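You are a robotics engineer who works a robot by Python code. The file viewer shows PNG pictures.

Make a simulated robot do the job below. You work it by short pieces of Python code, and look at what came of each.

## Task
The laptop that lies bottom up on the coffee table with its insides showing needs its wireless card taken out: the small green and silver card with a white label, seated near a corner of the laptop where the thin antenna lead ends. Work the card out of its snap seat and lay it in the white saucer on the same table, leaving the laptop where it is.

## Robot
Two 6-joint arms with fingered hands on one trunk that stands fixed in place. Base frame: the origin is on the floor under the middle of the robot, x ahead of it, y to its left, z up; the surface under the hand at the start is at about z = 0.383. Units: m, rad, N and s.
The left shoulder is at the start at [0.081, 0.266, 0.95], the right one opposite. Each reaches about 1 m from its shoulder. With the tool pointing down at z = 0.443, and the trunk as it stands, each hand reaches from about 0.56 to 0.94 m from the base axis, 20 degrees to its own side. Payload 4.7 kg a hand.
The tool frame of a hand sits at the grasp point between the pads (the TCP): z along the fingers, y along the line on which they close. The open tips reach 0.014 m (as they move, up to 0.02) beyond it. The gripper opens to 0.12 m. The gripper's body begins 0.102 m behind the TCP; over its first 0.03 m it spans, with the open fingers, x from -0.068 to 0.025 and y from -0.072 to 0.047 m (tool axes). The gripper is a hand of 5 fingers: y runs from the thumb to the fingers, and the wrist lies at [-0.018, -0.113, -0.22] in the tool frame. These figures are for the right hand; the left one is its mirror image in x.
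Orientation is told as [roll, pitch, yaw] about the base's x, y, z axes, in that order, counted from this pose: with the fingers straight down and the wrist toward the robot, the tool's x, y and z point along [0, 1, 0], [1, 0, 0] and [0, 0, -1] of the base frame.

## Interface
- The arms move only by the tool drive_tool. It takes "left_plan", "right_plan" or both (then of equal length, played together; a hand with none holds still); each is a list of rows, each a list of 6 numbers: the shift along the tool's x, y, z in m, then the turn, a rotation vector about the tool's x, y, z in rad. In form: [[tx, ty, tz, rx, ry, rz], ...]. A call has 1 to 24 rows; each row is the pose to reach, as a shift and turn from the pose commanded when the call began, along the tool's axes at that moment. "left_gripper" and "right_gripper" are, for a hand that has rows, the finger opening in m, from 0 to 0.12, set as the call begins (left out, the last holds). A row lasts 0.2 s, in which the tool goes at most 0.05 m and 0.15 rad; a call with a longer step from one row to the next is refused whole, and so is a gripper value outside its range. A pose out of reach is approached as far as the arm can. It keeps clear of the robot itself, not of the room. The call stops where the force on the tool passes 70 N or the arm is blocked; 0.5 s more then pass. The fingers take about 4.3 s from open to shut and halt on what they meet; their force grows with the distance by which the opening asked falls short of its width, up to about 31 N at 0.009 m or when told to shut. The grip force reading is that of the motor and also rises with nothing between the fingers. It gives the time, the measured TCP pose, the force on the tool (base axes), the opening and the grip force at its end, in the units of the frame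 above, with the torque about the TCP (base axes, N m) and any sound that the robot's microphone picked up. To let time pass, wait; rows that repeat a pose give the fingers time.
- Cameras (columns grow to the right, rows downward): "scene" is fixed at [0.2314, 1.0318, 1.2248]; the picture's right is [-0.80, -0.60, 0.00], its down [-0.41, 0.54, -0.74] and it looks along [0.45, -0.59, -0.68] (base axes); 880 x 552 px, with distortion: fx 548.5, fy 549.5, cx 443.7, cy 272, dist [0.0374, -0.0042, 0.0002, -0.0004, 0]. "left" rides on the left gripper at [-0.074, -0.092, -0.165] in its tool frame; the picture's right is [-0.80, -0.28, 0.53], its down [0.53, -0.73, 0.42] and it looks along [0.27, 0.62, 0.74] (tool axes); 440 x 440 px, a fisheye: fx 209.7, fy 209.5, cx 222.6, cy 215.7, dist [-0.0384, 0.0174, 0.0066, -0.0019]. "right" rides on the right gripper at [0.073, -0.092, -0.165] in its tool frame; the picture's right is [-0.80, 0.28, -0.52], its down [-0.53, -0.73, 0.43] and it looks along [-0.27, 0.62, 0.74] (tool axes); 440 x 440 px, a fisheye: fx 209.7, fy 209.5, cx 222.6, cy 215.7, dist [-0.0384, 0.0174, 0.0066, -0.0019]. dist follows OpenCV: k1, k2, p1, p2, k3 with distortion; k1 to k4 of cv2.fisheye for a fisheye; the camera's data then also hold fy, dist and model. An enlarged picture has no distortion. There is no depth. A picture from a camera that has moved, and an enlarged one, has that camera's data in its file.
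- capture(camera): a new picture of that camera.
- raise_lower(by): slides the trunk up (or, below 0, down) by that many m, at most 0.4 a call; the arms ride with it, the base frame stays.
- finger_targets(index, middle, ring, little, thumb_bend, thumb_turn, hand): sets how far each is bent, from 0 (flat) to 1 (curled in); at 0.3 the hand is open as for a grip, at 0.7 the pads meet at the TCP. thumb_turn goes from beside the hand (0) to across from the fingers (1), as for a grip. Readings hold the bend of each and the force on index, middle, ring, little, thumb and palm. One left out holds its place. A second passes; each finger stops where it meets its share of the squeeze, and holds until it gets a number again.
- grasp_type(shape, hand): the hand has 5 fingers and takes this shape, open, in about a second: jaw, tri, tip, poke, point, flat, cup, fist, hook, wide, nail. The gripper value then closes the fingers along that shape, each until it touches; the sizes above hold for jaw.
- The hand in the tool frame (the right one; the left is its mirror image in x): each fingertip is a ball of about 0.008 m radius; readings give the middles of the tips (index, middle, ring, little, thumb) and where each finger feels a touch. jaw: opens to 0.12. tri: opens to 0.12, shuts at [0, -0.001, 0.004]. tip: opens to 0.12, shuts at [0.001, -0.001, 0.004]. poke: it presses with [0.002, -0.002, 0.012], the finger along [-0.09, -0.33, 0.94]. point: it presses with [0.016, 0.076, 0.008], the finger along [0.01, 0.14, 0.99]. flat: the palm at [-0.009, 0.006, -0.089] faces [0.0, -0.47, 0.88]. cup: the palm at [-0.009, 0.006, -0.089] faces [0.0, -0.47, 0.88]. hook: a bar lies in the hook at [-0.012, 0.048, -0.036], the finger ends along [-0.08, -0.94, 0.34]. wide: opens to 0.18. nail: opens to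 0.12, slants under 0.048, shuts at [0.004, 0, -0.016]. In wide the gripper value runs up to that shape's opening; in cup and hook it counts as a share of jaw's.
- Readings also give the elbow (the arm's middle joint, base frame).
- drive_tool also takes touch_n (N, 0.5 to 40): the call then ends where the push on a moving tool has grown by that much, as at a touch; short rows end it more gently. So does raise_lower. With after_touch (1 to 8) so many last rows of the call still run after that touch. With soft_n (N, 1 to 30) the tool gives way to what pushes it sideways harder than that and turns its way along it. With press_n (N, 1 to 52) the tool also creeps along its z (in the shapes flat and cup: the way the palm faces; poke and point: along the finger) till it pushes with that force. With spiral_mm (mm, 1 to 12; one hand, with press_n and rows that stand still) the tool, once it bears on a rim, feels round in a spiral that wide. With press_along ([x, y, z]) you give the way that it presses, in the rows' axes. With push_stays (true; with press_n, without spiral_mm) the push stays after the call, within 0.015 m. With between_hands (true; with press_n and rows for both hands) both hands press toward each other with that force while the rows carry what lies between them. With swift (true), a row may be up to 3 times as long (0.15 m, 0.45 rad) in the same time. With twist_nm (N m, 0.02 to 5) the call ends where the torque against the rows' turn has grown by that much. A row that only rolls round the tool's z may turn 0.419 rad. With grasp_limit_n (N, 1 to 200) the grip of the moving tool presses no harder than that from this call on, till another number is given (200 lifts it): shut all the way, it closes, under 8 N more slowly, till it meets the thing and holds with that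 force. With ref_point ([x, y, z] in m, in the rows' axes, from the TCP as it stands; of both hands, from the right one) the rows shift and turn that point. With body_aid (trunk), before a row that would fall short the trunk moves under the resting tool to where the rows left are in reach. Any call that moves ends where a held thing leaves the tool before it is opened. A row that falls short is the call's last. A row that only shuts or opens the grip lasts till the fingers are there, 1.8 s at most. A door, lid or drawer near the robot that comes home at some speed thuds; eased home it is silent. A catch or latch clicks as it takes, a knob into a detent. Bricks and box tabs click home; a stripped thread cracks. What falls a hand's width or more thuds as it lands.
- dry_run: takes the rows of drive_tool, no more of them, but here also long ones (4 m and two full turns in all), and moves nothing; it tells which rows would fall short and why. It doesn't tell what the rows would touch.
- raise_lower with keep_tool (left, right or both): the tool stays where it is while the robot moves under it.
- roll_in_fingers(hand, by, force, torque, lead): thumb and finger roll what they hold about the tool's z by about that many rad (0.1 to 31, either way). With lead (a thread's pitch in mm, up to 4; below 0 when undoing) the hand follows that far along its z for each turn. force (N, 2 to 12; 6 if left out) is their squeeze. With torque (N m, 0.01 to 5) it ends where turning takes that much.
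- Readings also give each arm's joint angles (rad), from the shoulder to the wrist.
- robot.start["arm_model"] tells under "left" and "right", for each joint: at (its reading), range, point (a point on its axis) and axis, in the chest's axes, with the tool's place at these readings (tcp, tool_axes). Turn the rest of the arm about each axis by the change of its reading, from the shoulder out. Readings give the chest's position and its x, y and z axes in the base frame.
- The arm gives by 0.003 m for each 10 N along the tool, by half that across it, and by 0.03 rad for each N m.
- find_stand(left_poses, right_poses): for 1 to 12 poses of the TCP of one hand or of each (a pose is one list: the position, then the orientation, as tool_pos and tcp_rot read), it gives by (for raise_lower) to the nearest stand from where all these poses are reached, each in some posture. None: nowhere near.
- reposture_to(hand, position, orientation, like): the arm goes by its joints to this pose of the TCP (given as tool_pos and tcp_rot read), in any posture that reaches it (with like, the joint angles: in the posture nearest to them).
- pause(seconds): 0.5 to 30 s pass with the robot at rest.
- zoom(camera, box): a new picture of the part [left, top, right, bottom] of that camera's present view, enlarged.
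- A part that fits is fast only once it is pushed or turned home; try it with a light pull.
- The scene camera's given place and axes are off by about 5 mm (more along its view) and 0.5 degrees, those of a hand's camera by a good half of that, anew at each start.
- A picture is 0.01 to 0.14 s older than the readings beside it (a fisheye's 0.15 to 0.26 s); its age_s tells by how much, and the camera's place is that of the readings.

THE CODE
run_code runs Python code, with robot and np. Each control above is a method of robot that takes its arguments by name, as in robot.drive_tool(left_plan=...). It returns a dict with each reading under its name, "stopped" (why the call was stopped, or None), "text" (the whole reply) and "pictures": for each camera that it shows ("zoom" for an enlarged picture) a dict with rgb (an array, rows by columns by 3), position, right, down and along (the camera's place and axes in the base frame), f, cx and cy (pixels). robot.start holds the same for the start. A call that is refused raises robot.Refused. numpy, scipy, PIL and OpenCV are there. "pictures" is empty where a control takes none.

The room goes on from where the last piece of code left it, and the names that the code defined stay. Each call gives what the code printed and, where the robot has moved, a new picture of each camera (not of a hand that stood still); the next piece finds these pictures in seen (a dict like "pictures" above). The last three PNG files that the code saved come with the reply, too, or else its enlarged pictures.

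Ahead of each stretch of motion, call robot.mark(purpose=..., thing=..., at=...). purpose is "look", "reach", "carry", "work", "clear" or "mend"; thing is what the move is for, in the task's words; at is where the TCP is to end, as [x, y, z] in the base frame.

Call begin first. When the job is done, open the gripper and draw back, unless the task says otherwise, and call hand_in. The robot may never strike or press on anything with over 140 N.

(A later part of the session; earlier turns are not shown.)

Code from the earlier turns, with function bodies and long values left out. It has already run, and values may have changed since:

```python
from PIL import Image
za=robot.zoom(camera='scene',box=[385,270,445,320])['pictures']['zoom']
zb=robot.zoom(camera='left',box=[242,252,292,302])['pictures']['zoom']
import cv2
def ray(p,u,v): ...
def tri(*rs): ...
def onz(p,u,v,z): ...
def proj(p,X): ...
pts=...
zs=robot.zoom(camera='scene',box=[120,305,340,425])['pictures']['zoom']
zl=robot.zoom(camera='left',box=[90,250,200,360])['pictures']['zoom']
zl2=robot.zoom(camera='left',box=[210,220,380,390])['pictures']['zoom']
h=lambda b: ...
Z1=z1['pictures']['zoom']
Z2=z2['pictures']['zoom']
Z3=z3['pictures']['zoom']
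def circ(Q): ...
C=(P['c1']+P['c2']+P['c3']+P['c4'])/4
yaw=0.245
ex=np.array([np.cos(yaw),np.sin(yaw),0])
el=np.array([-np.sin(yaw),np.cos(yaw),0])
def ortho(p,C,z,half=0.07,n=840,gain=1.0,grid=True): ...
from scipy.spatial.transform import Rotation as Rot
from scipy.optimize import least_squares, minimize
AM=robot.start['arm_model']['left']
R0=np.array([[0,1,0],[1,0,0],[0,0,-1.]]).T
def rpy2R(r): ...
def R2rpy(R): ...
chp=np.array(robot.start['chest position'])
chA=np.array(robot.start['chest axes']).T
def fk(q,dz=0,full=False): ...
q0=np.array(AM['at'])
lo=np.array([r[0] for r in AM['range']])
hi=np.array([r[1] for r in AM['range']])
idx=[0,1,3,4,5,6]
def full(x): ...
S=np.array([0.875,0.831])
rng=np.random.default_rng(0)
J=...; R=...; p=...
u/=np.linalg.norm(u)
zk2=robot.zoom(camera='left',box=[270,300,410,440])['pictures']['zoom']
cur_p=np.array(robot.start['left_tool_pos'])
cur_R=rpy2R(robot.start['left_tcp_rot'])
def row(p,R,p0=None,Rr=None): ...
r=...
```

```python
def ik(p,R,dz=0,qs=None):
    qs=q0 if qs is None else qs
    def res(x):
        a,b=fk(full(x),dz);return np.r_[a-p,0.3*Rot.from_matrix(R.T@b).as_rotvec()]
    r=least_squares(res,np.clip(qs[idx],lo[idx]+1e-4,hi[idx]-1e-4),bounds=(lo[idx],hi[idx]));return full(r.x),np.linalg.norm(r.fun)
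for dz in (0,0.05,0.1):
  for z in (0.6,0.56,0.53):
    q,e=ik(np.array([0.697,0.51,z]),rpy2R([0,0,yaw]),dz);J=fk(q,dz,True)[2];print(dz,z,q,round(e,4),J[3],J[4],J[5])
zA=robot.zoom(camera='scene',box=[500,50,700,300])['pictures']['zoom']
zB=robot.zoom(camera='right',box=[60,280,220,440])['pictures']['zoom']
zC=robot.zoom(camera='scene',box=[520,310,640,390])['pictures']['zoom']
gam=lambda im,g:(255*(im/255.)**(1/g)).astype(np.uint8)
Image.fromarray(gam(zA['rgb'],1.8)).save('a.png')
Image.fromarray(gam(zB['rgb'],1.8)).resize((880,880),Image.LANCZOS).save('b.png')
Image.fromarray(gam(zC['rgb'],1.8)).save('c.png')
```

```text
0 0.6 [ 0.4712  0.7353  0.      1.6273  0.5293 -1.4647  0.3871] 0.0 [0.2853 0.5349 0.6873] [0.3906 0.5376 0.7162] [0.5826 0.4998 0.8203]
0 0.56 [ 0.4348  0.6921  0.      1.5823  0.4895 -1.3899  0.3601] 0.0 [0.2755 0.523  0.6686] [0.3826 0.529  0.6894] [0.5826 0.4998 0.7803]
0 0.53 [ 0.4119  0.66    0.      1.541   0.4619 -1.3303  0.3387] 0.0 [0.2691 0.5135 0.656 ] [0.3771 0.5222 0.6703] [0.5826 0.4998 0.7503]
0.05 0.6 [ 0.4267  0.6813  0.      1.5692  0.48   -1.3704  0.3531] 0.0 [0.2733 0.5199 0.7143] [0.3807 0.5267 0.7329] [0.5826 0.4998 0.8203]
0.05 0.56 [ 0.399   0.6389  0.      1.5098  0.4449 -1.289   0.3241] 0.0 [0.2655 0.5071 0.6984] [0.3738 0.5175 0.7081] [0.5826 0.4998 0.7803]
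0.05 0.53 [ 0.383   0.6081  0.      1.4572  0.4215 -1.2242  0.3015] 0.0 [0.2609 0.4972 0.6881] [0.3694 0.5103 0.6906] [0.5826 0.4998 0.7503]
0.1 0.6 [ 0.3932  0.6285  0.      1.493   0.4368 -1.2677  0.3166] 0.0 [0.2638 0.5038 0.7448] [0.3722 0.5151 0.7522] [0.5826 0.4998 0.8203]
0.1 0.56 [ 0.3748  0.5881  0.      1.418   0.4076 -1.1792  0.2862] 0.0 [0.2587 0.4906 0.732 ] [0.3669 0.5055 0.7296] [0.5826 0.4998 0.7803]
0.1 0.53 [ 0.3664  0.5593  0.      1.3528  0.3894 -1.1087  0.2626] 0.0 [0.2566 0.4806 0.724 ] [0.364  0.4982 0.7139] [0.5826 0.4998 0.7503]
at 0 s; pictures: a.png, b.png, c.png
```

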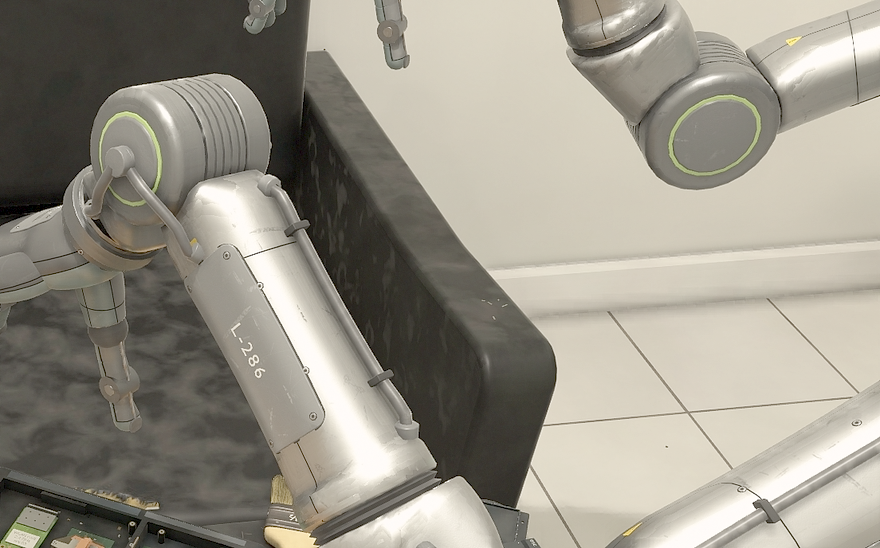

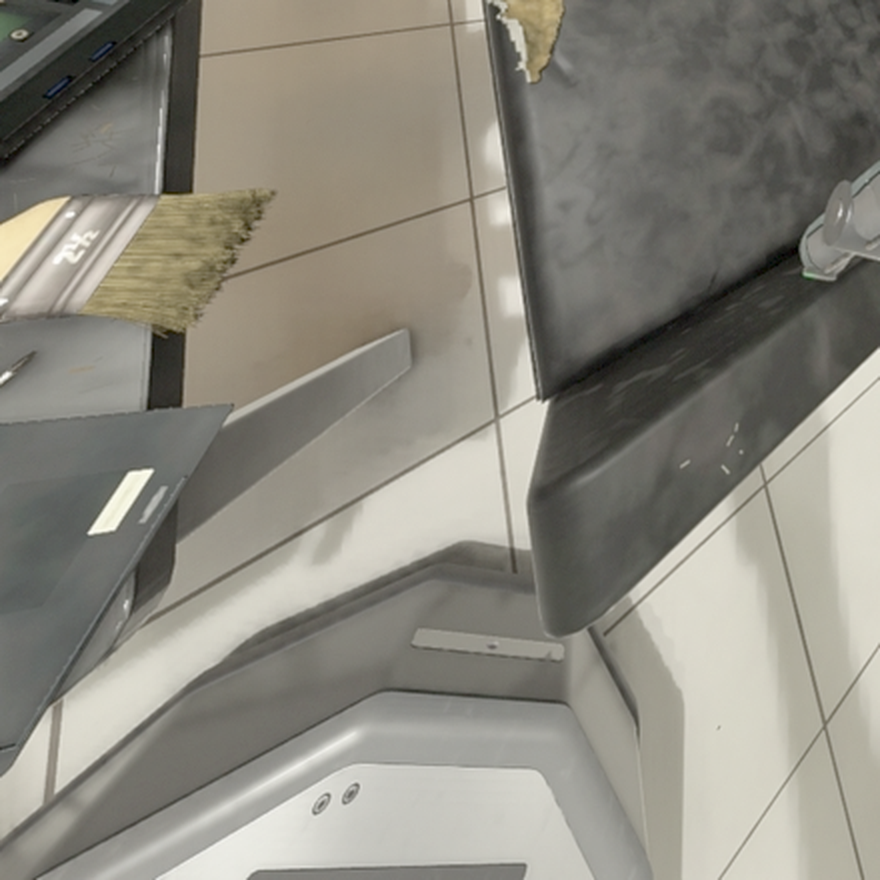

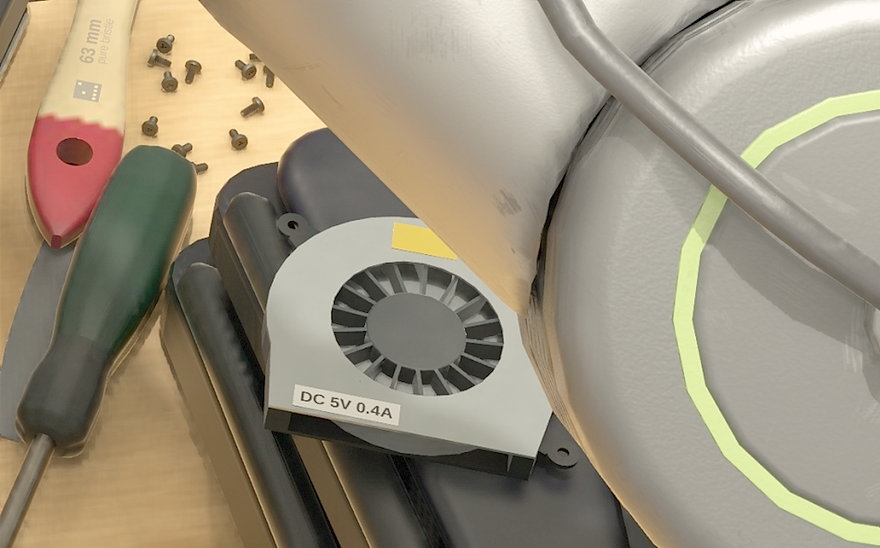

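```python
print('arm scratch',tri(ray(zA,483,300),ray(zB,*h((685,464)))))
print('arm corner in',tri(ray(zA,488,362),ray(zB,*h((533,500)))))
print('arm corner out',tri(ray(zA,552,352),ray(zB,*h((562,630)))))
for uv in [(307,52),(328,50),(488,362),(552,352)]: print(onz(zA,*uv,0.56))
zD=robot.zoom(camera='left',box=[290,350,370,430])['pictures']['zoom']
Image.fromarray(gam(zD['rgb'],1.8)).resize((880,880),Image.LANCZOS).save('b.png')
print('stack lower',tri(ray(zC,197,266),ray(zk2,186,332)))
print('stack upper',tri(ray(zC,247,196),ray(zk2,207,388)))
sc=seen['scene'] if 'scene' in seen else robot.start['pictures']['scene']
im=gam(sc['rgb'],1.8).copy()
for z in (0.57,):
    for uv in [(553,341),(622,495),(760,468),(700,370),(610,432),(712,432),(575,357)]: print(uv,onz(sc,*uv,z))
for uv in [(803,525),(620,540)]: print(uv,onz(sc,*uv,0.54))
J=fk(q0,0,True)[2]
for j in J: cv2.circle(im,tuple(map(int,proj(sc,j))),3,(255,0,0),-1)
print('elbow dist',np.dot(J[3]-sc['position'],sc['along']))
Image.fromarray(im).save('a.png')
Image.fromarray(gam(robot.start['pictures']['right']['rgb'],1.8)).resize((880,880),Image.LANCZOS).save('c.png')
```

```text
arm scratch (array([0.5259, 0.0193, 0.5693]), [0.004483517808558434, 0.004483517808558503])
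arm corner in (array([0.4907, 0.0887, 0.5509]), [0.00011733591071441964, 0.00011733591071442198])
arm corner out (array([0.4493, 0.0408, 0.5525]), [0.0005780661724046818, 0.0005780661724048198])
[ 0.9667 -0.403   0.56  ]
[ 0.9476 -0.4257  0.56  ]
[0.4872 0.1016 0.56  ]
[0.4465 0.0513 0.56  ]
stack lower (array([0.4445, 0.4719, 0.5315]), [0.0049642830749632065, 0.004964283074963234])
stack upper (array([0.4378, 0.4708, 0.5603]), [0.003448292237160136, 0.0034482922371601565])
(553, 341) [0.4328 0.4851 0.57  ]
(622, 495) [0.2483 0.6501 0.57  ]
(760, 468) [0.1261 0.5115 0.57  ]
(700, 370) [0.2349 0.4035 0.57  ]
(610, 432) [0.2959 0.579  0.57  ]
(712, 432) [0.1891 0.4965 0.57  ]
(575, 357) [0.3913 0.4928 0.57  ]
(803, 525) [0.0618 0.5335 0.54  ]
(620, 540) [0.2287 0.6858 0.54  ]
elbow dist 0.6207095238170001
at 0 s; pictures: b.png, a.png, c.png
```

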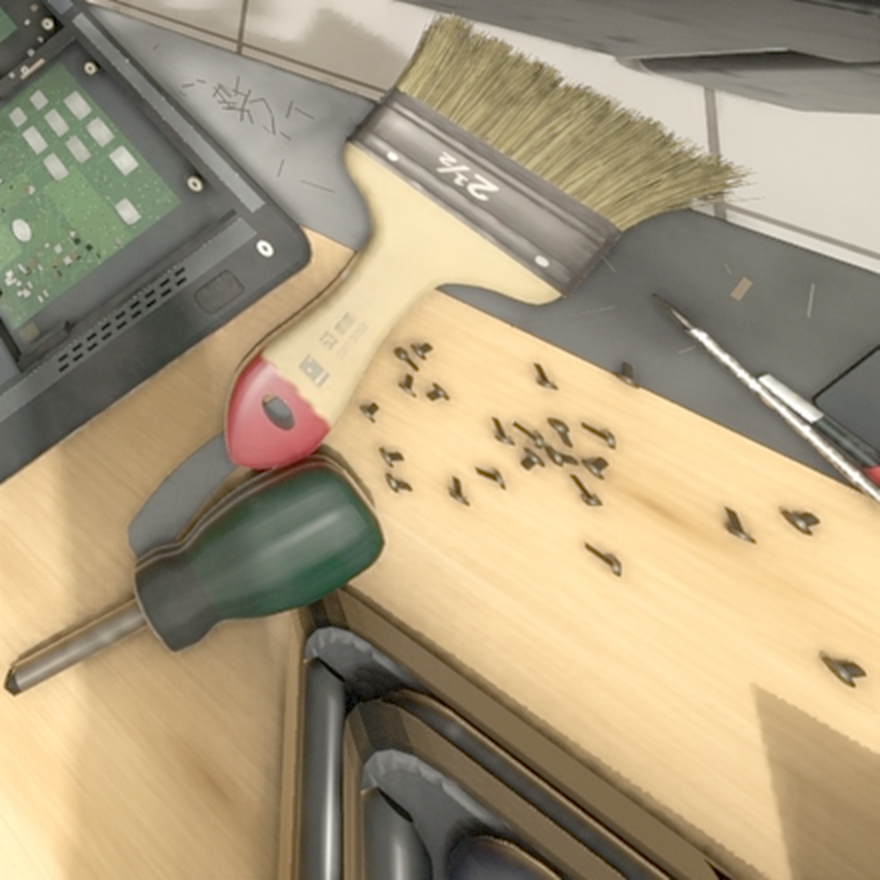

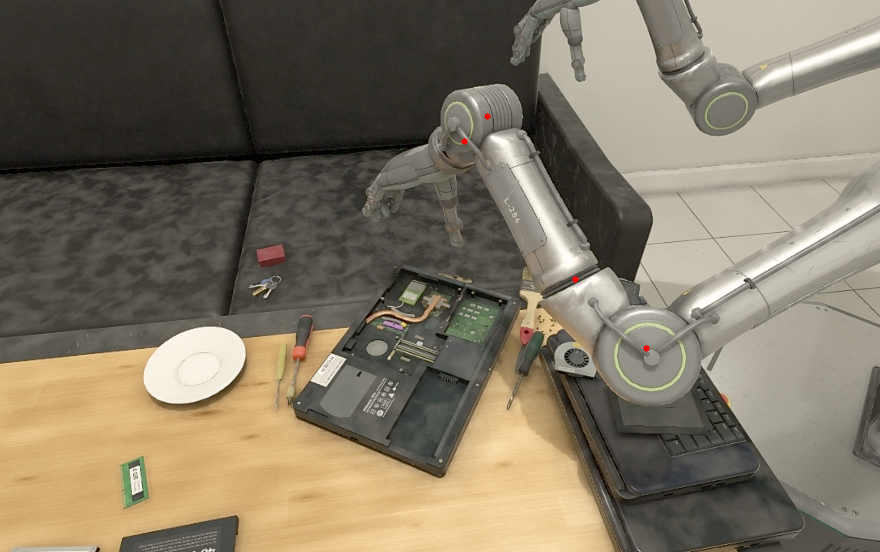

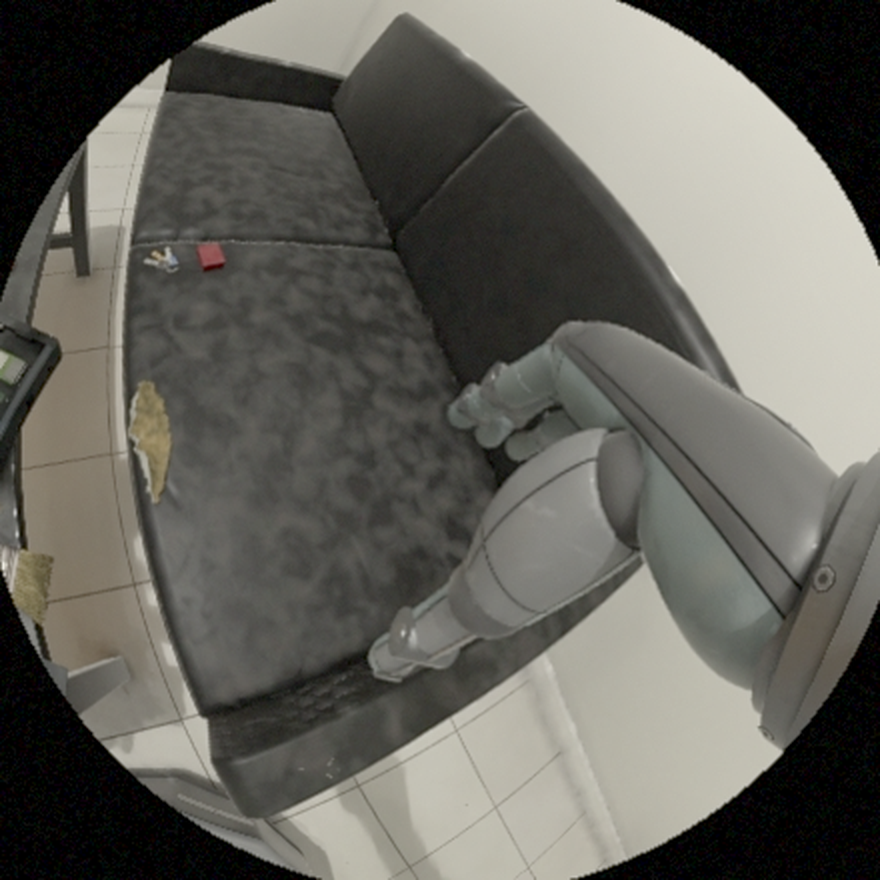

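```python
def brief(r):
    for k in ('stopped','time_s','left_tool_pos','left_tcp_rot','left_contact_force','left_ft_torque','left_gripper_width','left_grip_force','left_finger forces','left_fingertips','left_elbow','chest position'):
        if k in r: print(k,r[k])
def upd(r):
    global cur_p,cur_R,last
    last=r;cur_p=np.array(r['left_tool_pos']);cur_R=rpy2R(r['left_tcp_rot'])
def line(p,R,n,ease=True):
    rv=Rot.from_matrix(cur_R.T@R).as_rotvec();d=cur_R.T@(np.array(p)-cur_p)
    s=np.arange(1,n+1)/n
    if ease: s=s*s*(3-2*s)
    return [list(map(float,np.r_[d*k,rv*k])) for k in s]
G=C-0.002*ex+0.016*el
hover=np.array([G[0],G[1],0.572])
robot.mark(purpose='reach',thing='wireless card',at=[float(x) for x in hover])
r=robot.raise_lower(by=0.06,keep_tool='left');upd(r)
r=robot.grasp_type(shape='nail',hand='left');upd(r)
r=robot.drive_tool(left_plan=line(hover,rpy2R([0,0,yaw]),14),left_gripper=0.041);upd(r);print(r['text'])
```

```text
time_s: 6.6
left_tool_pos: [0.6947, 0.5187, 0.5756]
left_tcp_rot: [0.001, 0.0, 0.245]
left_contact_force: [0.2, -0.1, 0.5]
left_ft_torque: [0.01, -0.03, 0.02]
left_gripper_width: 0.0407
left_grip_force: 0.1
left_shape: nail
left_bend: [0.67, 0.93, 0.95, 0.96, 0.47, 1.0]
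left_finger forces: [0.0, 0.0, 0.0, 0.0, 0.1, 0.0]
left_fingertips: [[-0.0024, 0.0302, -0.0152], [0.0102, -0.004, -0.0561], [0.029, -0.008, -0.0659], [0.0434, -0.01, -0.0736], [-0.0013, -0.0298, -0.016]]
left_joint angles: [0.391, 0.665, 0.0, 1.534, 0.466, -1.3, 0.333]
left_elbow: [0.2622, 0.5171, 0.7119]
right_tool_pos: [0.704, 0.0711, 0.8551]
right_tcp_rot: [-0.002, -0.001, 0.001]
right_contact_force: [-0.3, -0.9, 0.6]
right_ft_torque: [0.03, -0.05, 0.0]
right_gripper_width: 0.1194
right_grip_force: 0.0
right_shape: jaw
right_bend: [0.3, 0.3, 0.3, 0.3, 0.3, 0.97]
right_finger forces: [0.0, 0.1, 0.0, 0.1, 0.1, 0.1]
right_fingertips: [[0.0066, 0.0683, 0.0043], [-0.0125, 0.0682, 0.0042], [-0.0324, 0.0695, 0.0], [-0.0507, 0.0666, -0.022], [0.0001, -0.069, 0.0032]]
right_joint angles: [1.107, -0.342, 0.0, 1.536, -0.375, -1.96, 0.309]
right_elbow: [0.4101, -0.0559, 0.8245]
left joints allow a turn about the tool's z of: [1.745, -1.745]
trunk travel left (down, up): [-0.484, 0.456]
chest position: [0.0048, 0.0024, 1.007]
chest axes: [[1.0, 0.0, -0.0044], [0.0, 1.0, -0.0025], [0.0044, 0.0025, 1.0]]
at 7 s; pictures: scene, right, left
```

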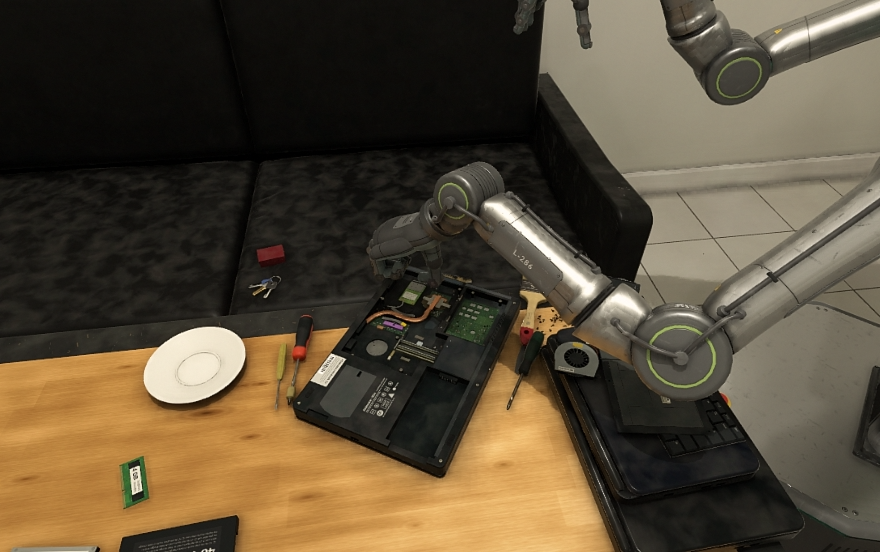

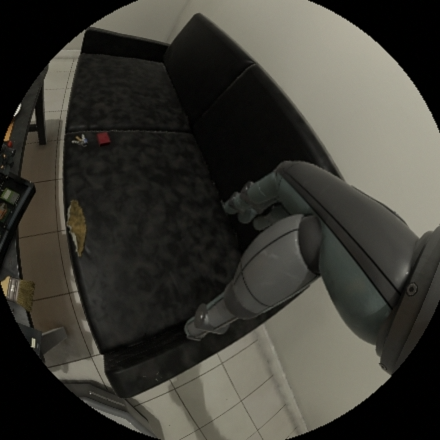

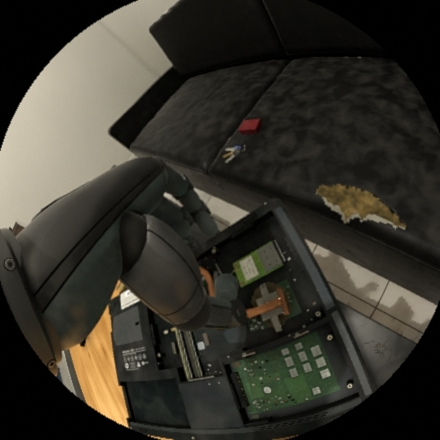

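```python
L1=robot.zoom(camera='left',box=[225,232,293,300])['pictures']['zoom']
L1w=robot.zoom(camera='left',box=[170,195,310,335])['pictures']['zoom']
S1=robot.zoom(camera='scene',box=[350,225,470,325])['pictures']['zoom']
def tips(r=None):
    r=last if r is None else r
    return np.array(r['left_tool_pos'])+np.array(r['left_fingertips'])@rpy2R(r['left_tcp_rot']).T
def show(p,name,pts=(),g=1.7,rad=0.008):
    s=2 if p['rgb'].shape[1]<500 else 1
    im=cv2.resize(gam(p['rgb'],g),None,fx=s,fy=s,interpolation=cv2.INTER_CUBIC)
    for X in pts:
        uv=(proj(p,X)+.5)*s-.5;d=(X-p['position'])@p['along']
        cv2.circle(im,tuple(map(int,np.round(uv))),2,(255,0,0),-1)
        if rad: cv2.circle(im,tuple(map(int,np.round(uv))),int(rad/d*p['f']*s),(255,0,0),1)
    Image.fromarray(im).save(name)
T=tips();print(T)
show(L1,'a.png',g=1.2);show(L1w,'b.png',T[[0,4]]);show(S1,'c.png',T[[0,4]])
```

```text
[[0.7246 0.5237 0.5908]
 [0.6884 0.5276 0.6317]
 [0.6799 0.5448 0.6415]
 [0.6745 0.5583 0.6492]
 [0.6661 0.5102 0.5916]]
at 7 s; pictures: a.png, b.png, c.png
```

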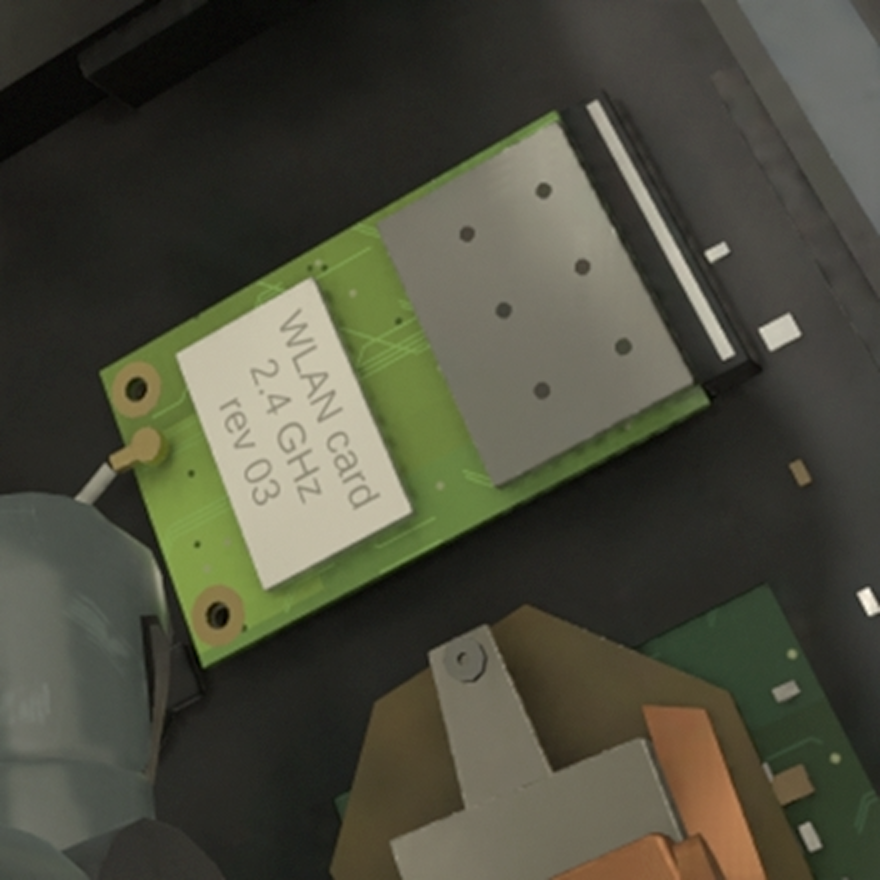

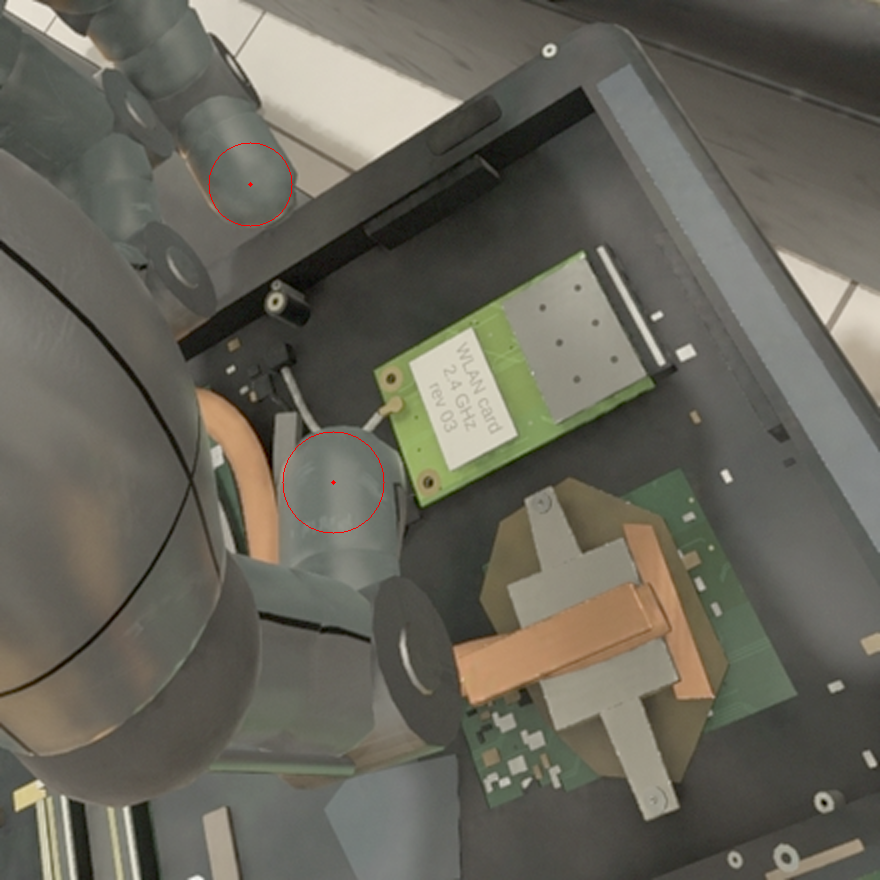

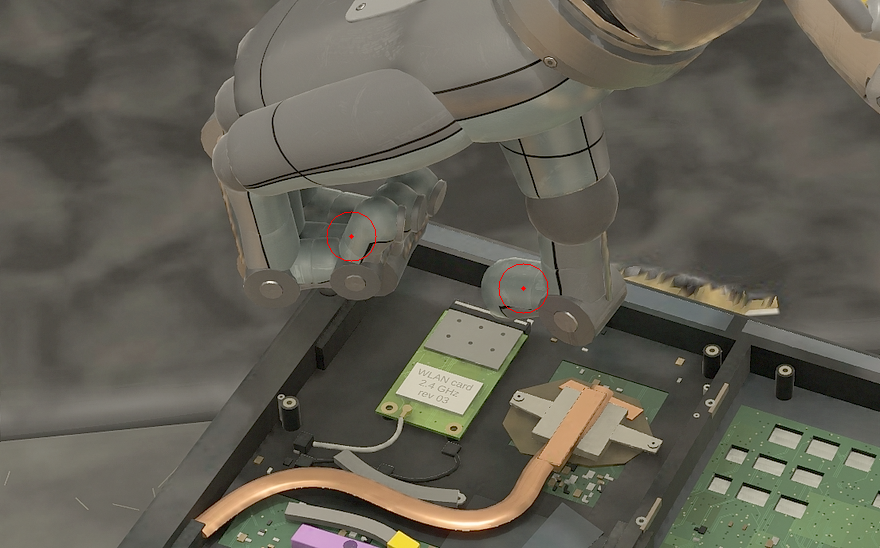

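```python
ptsL1={'holeL':(137,389),'holeR':(217,614),'c1':(99,371),'c2':(203,665),'c3':(707,400),'c4':(556,112),'plug':(148,444),'d1':(544,190),'d6':(542,390),'d3':(623,346),'d4':(467,234),
'lab1':(312,278),'lab2':(412,511),'lab3':(267,588),'lab4':(177,354),'sock1':(592,102),'sock2':(729,357),'screw':(465,659),'pipeL':(643,706),'pcb':(766,585),'smd':(868,602),'smd2':(799,472)}
obs=[]
for k,(a,b) in pts.items():
    obs+= [(k,za,'s',a,1.5),(k,zb,'l',h(b),0.7),(k,L1,'l',h(ptsL1[k]),0.7)]
for k,(a,b) in {'knot':((345,464),(490,315)),'lapscrew':((713,427),(564,537)),'label':((760,338),(631,451)),'label2':((821,362),(650,529))}.items():
    obs+=[(k,zs,'s',a,1.5),(k,zl,'l',h(b),1)]
for k,(a,b) in {'post':((241,264),(31,166)),'post2':((712,207),(431,305))}.items():
    obs+=[(k,Z1,'s',a,1),(k,Z2,'l',b,1)]
obs+=[('post',L1w,'l',h((275,301)),.7),('post2',L1w,'l',h((824,802)),.7),('rimscrew',L1w,'l',h((549,50)),.7),('rimscrew',Z1,'s',(319,73),1)]
for k,(a,b) in {'sc':((659,139),(398,385)),'sc2':((577,318),(121,597)),'p':((626,135),(343,335))}.items():
    obs+=[(k,Z3,'s',a,1),(k,zl2,'l',h(b),.7)]
def corr(p,c):
    Rm=np.array([p['right'],p['down'],p['along']]).T
    Rn=Rm@Rot.from_rotvec(c[3:]).as_matrix();q=dict(p)
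    q['position']=p['position']+Rm@c[:3];q['right'],q['down'],q['along']=Rn.T;return q
def bundle(obs,known=()):
    names=sorted({o[0] for o in obs})
    X0=np.array([tri(*[ray(o[1],*o[3]) for o in obs if o[0]==n])[0] for n in names])
    def res(x):
        cs={'s':x[:6],'l':x[6:12]};X=x[12:].reshape(-1,3);r=[x[:6]/[.005,.005,.008,.009,.009,.009],x[6:12]/[.003,.003,.004,.005,.005,.005]]
        cache={}
        for k,p,c,uv,s in obs:
            if id(p) not in cache: cache[id(p)]=corr(p,cs[c])
            r.append((proj(cache[id(p)],X[names.index(k)])-uv)/s/1.5)
        for Xk,p,c,uv,s in known: r.append((proj(corr(p,cs[c]),Xk)-uv)/s)
        return np.concatenate(r)
    s=least_squares(res,np.r_[np.zeros(12),X0.ravel()],x_scale=0.003)
    cov=np.linalg.inv(s.jac.T@s.jac);sd=np.sqrt(np.diag(cov))
    print('rms',np.sqrt(np.mean(s.fun**2)),s.x[:12],sd[:12],sd[12:15])
    return s.x[:6],s.x[6:12],dict(zip(names,s.x[12:].reshape(-1,3)))
known=[(T[0],L1w,'l',h((252,180)),2.5),(T[4],L1w,'l',h((338,486)),4),(T[4],S1,'s',(512,287),4)]
cS,cL,B=bundle(obs);print((B['c1']+B['c2']+B['c3']+B['c4'])/4)
cS,cL,B=bundle(obs,known)
C2=(B['c1']+B['c2']+B['c3']+B['c4'])/4;print(C2)
loc=lambda X:np.round(1000*np.array([(X-C2)@ex,(X-C2)@el,(X-C2)[2]]),1)
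for k in B: print(k,B[k],loc(B[k]))
print('tips',loc(T[0]),loc(T[4]))
S2=robot.zoom(camera='scene',box=[365,240,450,300])['pictures']['zoom']
R2=robot.zoom(camera='right',box=[0,130,100,230])['pictures']['zoom']
show(S2,'a.png',g=1.9);show(R2,'b.png',T[[0,4]])
```

```text
rms 2.209395979887208 [ 0.0008 -0.0078  0.0082  0.0064  0.0106 -0.0166  0.0022 -0.0001  0.0005
  0.0097 -0.0019 -0.004 ] [0.004  0.0042 0.0044 0.0046 0.0042 0.0053 0.0023 0.0021 0.003  0.0038
 0.0036 0.004 ] [0.0018 0.0019 0.0035]
[0.6937 0.4947 0.5452]
rms 2.214502014399166 [-0.0019 -0.0033  0.0066 -0.0001  0.0067 -0.0182 -0.0003  0.0013  0.011
 -0.0057 -0.0004  0.0007] [0.0039 0.004  0.0042 0.0043 0.0041 0.0049 0.0008 0.0007 0.0014 0.0021
 0.0022 0.0036] [0.0007 0.0008 0.0013]
[0.6957 0.5031 0.5352]
c1 [0.7041 0.5315 0.5347] [15.1 25.4 -0.5]
c2 [0.6752 0.5242 0.5349] [-14.7  25.4  -0.3]
c3 [0.6873 0.4748 0.5358] [-15.  -25.4   0.6]
c4 [0.716  0.4821 0.5353] [ 14.6 -25.4   0.2]
d1 [0.7085 0.4843 0.5369] [  7.9 -21.4   1.7]
d3 [0.693  0.4804 0.5371] [ -8.1 -21.4   1.9]
d4 [0.7066 0.4921 0.5367] [  7.9 -13.4   1.5]
d6 [0.6912 0.4881 0.5369] [ -8.  -13.5   1.8]
holeL [0.7014 0.5276 0.5349] [11.5 22.3 -0.3]
holeR [0.6793 0.5221 0.5351] [-11.3  22.4  -0.1]
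knot [0.7885 0.8655 0.5104] [178.  329.  -24.8]
lab1 [0.7069 0.5076 0.536 ] [12.   1.7  0.9]
lab2 [0.6838 0.5017 0.5367] [-11.9   1.5   1.5]
lab3 [0.6802 0.5163 0.5363] [-11.8  16.5   1.2]
lab4 [0.7031 0.5223 0.5363] [11.9 16.8  1.1]
label [0.6911 0.7458 0.5416] [ 54.4 236.6   6.4]
label2 [0.6649 0.7394 0.5419] [ 27.4 236.7   6.7]
lapscrew [0.675  0.7826 0.5415] [ 47.7 276.1   6.3]
p [0.5584 0.4308 0.5439] [-150.7  -36.9    8.7]
pcb [0.6727 0.4745 0.5327] [-29.2 -22.2  -2.5]
pipeL [0.665  0.4858 0.5352] [-34.   -9.4   0. ]
plug [0.6952 0.5261 0.5371] [ 5.1 22.4  1.9]
post [0.7232 0.5506 0.5418] [38.3 39.4  6.6]
post2 [0.6252 0.4575 0.5553] [-79.4 -27.1  20.1]
rimscrew [0.7583 0.4773 0.544 ] [ 54.5 -40.3   8.9]
sc [0.5361 0.4212 0.5458] [-174.7  -40.8   10.7]
sc2 [0.489  0.5981 0.5441] [-177.4  142.3    8.9]
screw [0.6709 0.4993 0.5369] [-25.    2.3   1.7]
smd [0.6697 0.4669 0.534 ] [-34.  -28.9  -1.2]
smd2 [0.6805 0.4695 0.5339] [-22.8 -29.   -1.3]
sock1 [0.7151 0.4782 0.5369] [ 12.8 -28.9   1.8]
sock2 [0.6897 0.4718 0.5377] [-13.3 -29.    2.5]
tips [33.1 12.9 55.6] [-26.9  14.   56.4]
at 7 s; pictures: a.png, b.png
```

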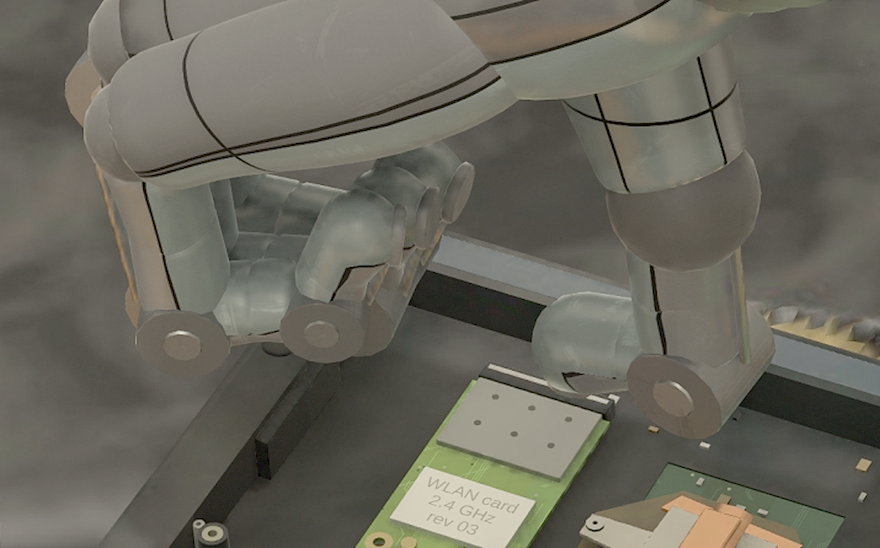

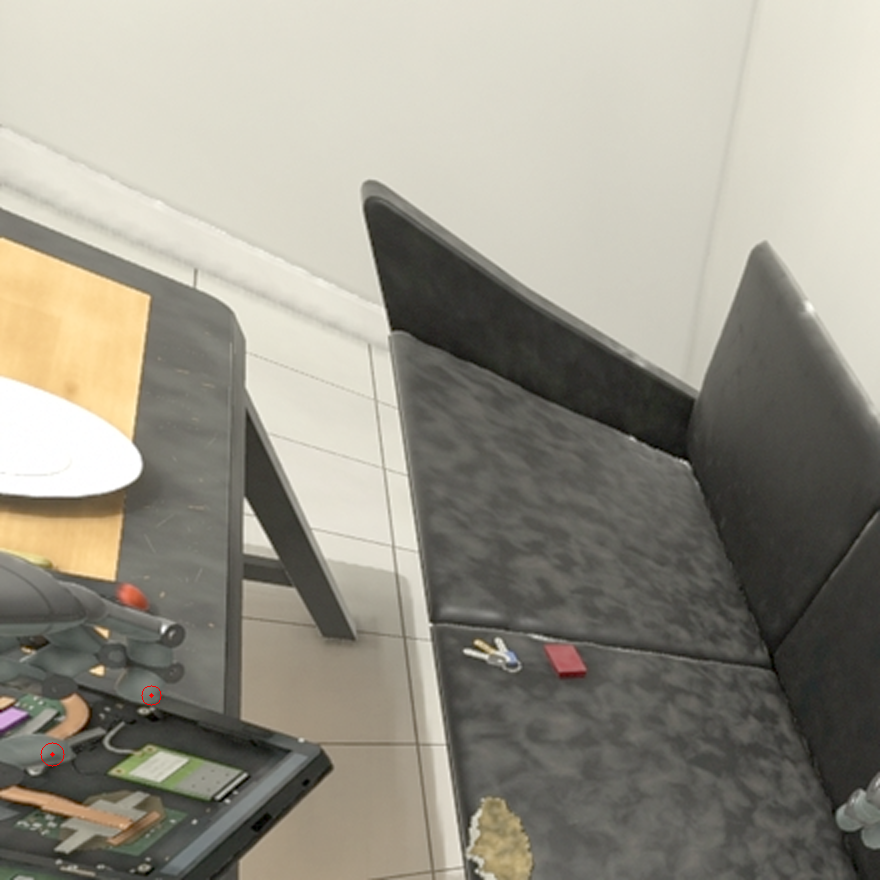

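```python
obs2=[o for o in obs if not(o[0]=='post2' and o[1] is L1w)]
obs2+=[('blk1',za,'s',(569,373),1.5),('blk1',L1,'l',h((391,843)),.7),('blk2',za,'s',(638,281),1.5),('blk2',L1,'l',h((645,739)),.7),
('cu1',za,'s',(583,425),1.5),('cu1',L1w,'l',h((455,648)),.7),('cu2',za,'s',(678,283),2),('cu2',L1w,'l',h((637,586)),1),
('cin',Z1,'s',(358,81),1.5),('cin',L1w,'l',h((583,87)),1)]
cS,cL,B=bundle(obs2);print((B['c1']+B['c2']+B['c3']+B['c4'])/4)
cS,cL,B=bundle(obs2,known)
C2=(B['c1']+B['c2']+B['c3']+B['c4'])/4;print(C2)
for k in B: print(k,B[k],loc(B[k]))
print('tips',loc(T[0]),loc(T[4]))
def onplane(p,uv,X0,n):
    o,d=ray(p,*uv);return o+d*((X0-o)@n)/(d@n)
for w in (0.010,0.012,0.014):
  print('thumb knuckle',w,loc(onplane(corr(L1w,cL),h((420,660)),T[4]-w*el,el)),loc(onplane(corr(S2,cS),(673,397),T[4]+w*el,el)))
for w in (0.008,0.010):
  print('index knuckle',w,loc(onplane(corr(L1w,cL),h((238,70)),T[0]-w*el,el)))
```

```text
rms 0.3819803768869367 [ 0.0014 -0.0025  0.0102  0.0089  0.0062 -0.0065 -0.0018 -0.0013  0.0029
  0.0031  0.0002  0.0001] [0.004  0.0042 0.0045 0.0046 0.0042 0.0054 0.0023 0.0021 0.003  0.0039
 0.0036 0.004 ] [0.0017 0.0019 0.0035]
[0.6951 0.4991 0.5446]
rms 0.46751950010819504 [ 0.0001  0.0013  0.01    0.0035  0.0041 -0.0075 -0.001   0.0013  0.0112
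 -0.0048  0.0011  0.003 ] [0.0039 0.004  0.0042 0.0043 0.0041 0.005  0.0008 0.0007 0.0014 0.0021
 0.0022 0.0036] [0.0007 0.0008 0.0013]
[0.6961 0.5037 0.5347]
blk1 [0.6585 0.5096 0.5352] [-35.   14.8   0.4]
blk2 [0.6628 0.4867 0.5352] [-36.5  -8.4   0.5]
c1 [0.7046 0.532  0.5345] [15.1 25.4 -0.2]
c2 [0.6757 0.5249 0.5345] [-14.7  25.5  -0.2]
c3 [0.6877 0.4754 0.535 ] [-15.  -25.4   0.3]
c4 [0.7164 0.4825 0.5349] [ 14.5 -25.5   0.2]
cin [0.7472 0.4726 0.5435] [ 42.1 -42.5   8.7]
cu1 [0.6489 0.5196 0.5383] [-41.9  26.9   3.5]
cu2 [0.655  0.4855 0.5383] [-44.2  -7.7   3.6]
d1 [0.7089 0.4848 0.5364] [  7.8 -21.4   1.7]
d3 [0.6935 0.481  0.5365] [ -8.1 -21.4   1.7]
d4 [0.707  0.4926 0.5363] [  7.9 -13.4   1.6]
d6 [0.6916 0.4887 0.5364] [ -8.  -13.4   1.6]
holeL [0.7019 0.5281 0.5347] [11.5 22.3 -0.1]
holeR [0.6798 0.5227 0.5347] [-11.2  22.4  -0. ]
knot [0.7902 0.8645 0.5121] [178.8 327.2 -22.6]
lab1 [0.7073 0.5082 0.5358] [12.   1.6  1. ]
lab2 [0.6842 0.5023 0.5362] [-11.8   1.6   1.4]
lab3 [0.6807 0.517  0.5359] [-11.7  16.6   1.2]
lab4 [0.7036 0.5228 0.5361] [11.9 16.8  1.3]
label [0.6922 0.7458 0.5423] [ 55.  235.9   7.6]
label2 [0.666  0.7397 0.5425] [ 28.  236.2   7.7]
lapscrew [0.6762 0.7826 0.5422] [ 48.4 275.4   7.5]
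p [0.5585 0.4318 0.5417] [-151.   -36.3    7. ]
pcb [0.6731 0.4752 0.5318] [-29.2 -22.1  -2.9]
pipeL [0.6654 0.4865 0.5344] [-34.   -9.2  -0.3]
plug [0.6956 0.5266 0.5368] [ 5.1 22.4  2.1]
post [0.7237 0.551  0.5418] [38.2 39.2  7.1]
post2 [0.6315 0.4503 0.5421] [-75.6 -36.1   7.4]
rimscrew [0.7584 0.4775 0.5441] [ 54.1 -40.5   9.3]
sc [0.5359 0.4222 0.5435] [-175.2  -40.2    8.8]
sc2 [0.4895 0.6001 0.5433] [-177.1  143.6    8.6]
screw [0.6713 0.5    0.5362] [-25.    2.4   1.5]
smd [0.6701 0.4676 0.533 ] [-34.  -28.8  -1.8]
smd2 [0.681  0.4701 0.533 ] [-22.8 -28.9  -1.7]
sock1 [0.7155 0.4787 0.5365] [ 12.8 -29.    1.8]
sock2 [0.6902 0.4724 0.537 ] [-13.3 -28.9   2.2]
tips [32.5 12.5 56.1] [-27.5  13.6  56.9]
thumb knuckle 0.01 [-55.3   3.6  70.3] [-51.1  23.6  63.3]
thumb knuckle 0.012 [-56.3   1.6  74.6] [-52.   25.6  65.3]
thumb knuckle 0.014 [-57.3  -0.4  79. ] [-52.9  27.6  67.4]
index knuckle 0.008 [47.8  4.5 64.4]
index knuckle 0.01 [43.4  2.5 68.9]
at 7 s; pictures: none, as the robot has not moved
```

```python
L2=robot.zoom(camera='left',box=[160,160,240,240])['pictures']['zoom']
print(L2['position'],cur_p+cur_R@np.array([-0.074,-0.092,-0.165]))
q=np.array(last['left_joint angles']);print(fk(q,0.06)[0],cur_p)
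R3=robot.zoom(camera='right',box=[2,165,32,205])['pictures']['zoom']
S3=robot.zoom(camera='scene',box=[368,248,418,283])['pictures']['zoom']
show(L2,'a.png',T[[0,1,2]],g=1.9);show(R3,'b.png',T[[0,4]],g=1.9);show(corr(S3,cS),'c.png',T,g=1.9)
```

```text
[0.623  0.4232 0.7422] [0.6234 0.4244 0.7405]
[0.692  0.517  0.5799] [0.6947 0.5187 0.5756]
at 7 s; pictures: a.png, b.png, c.png
```

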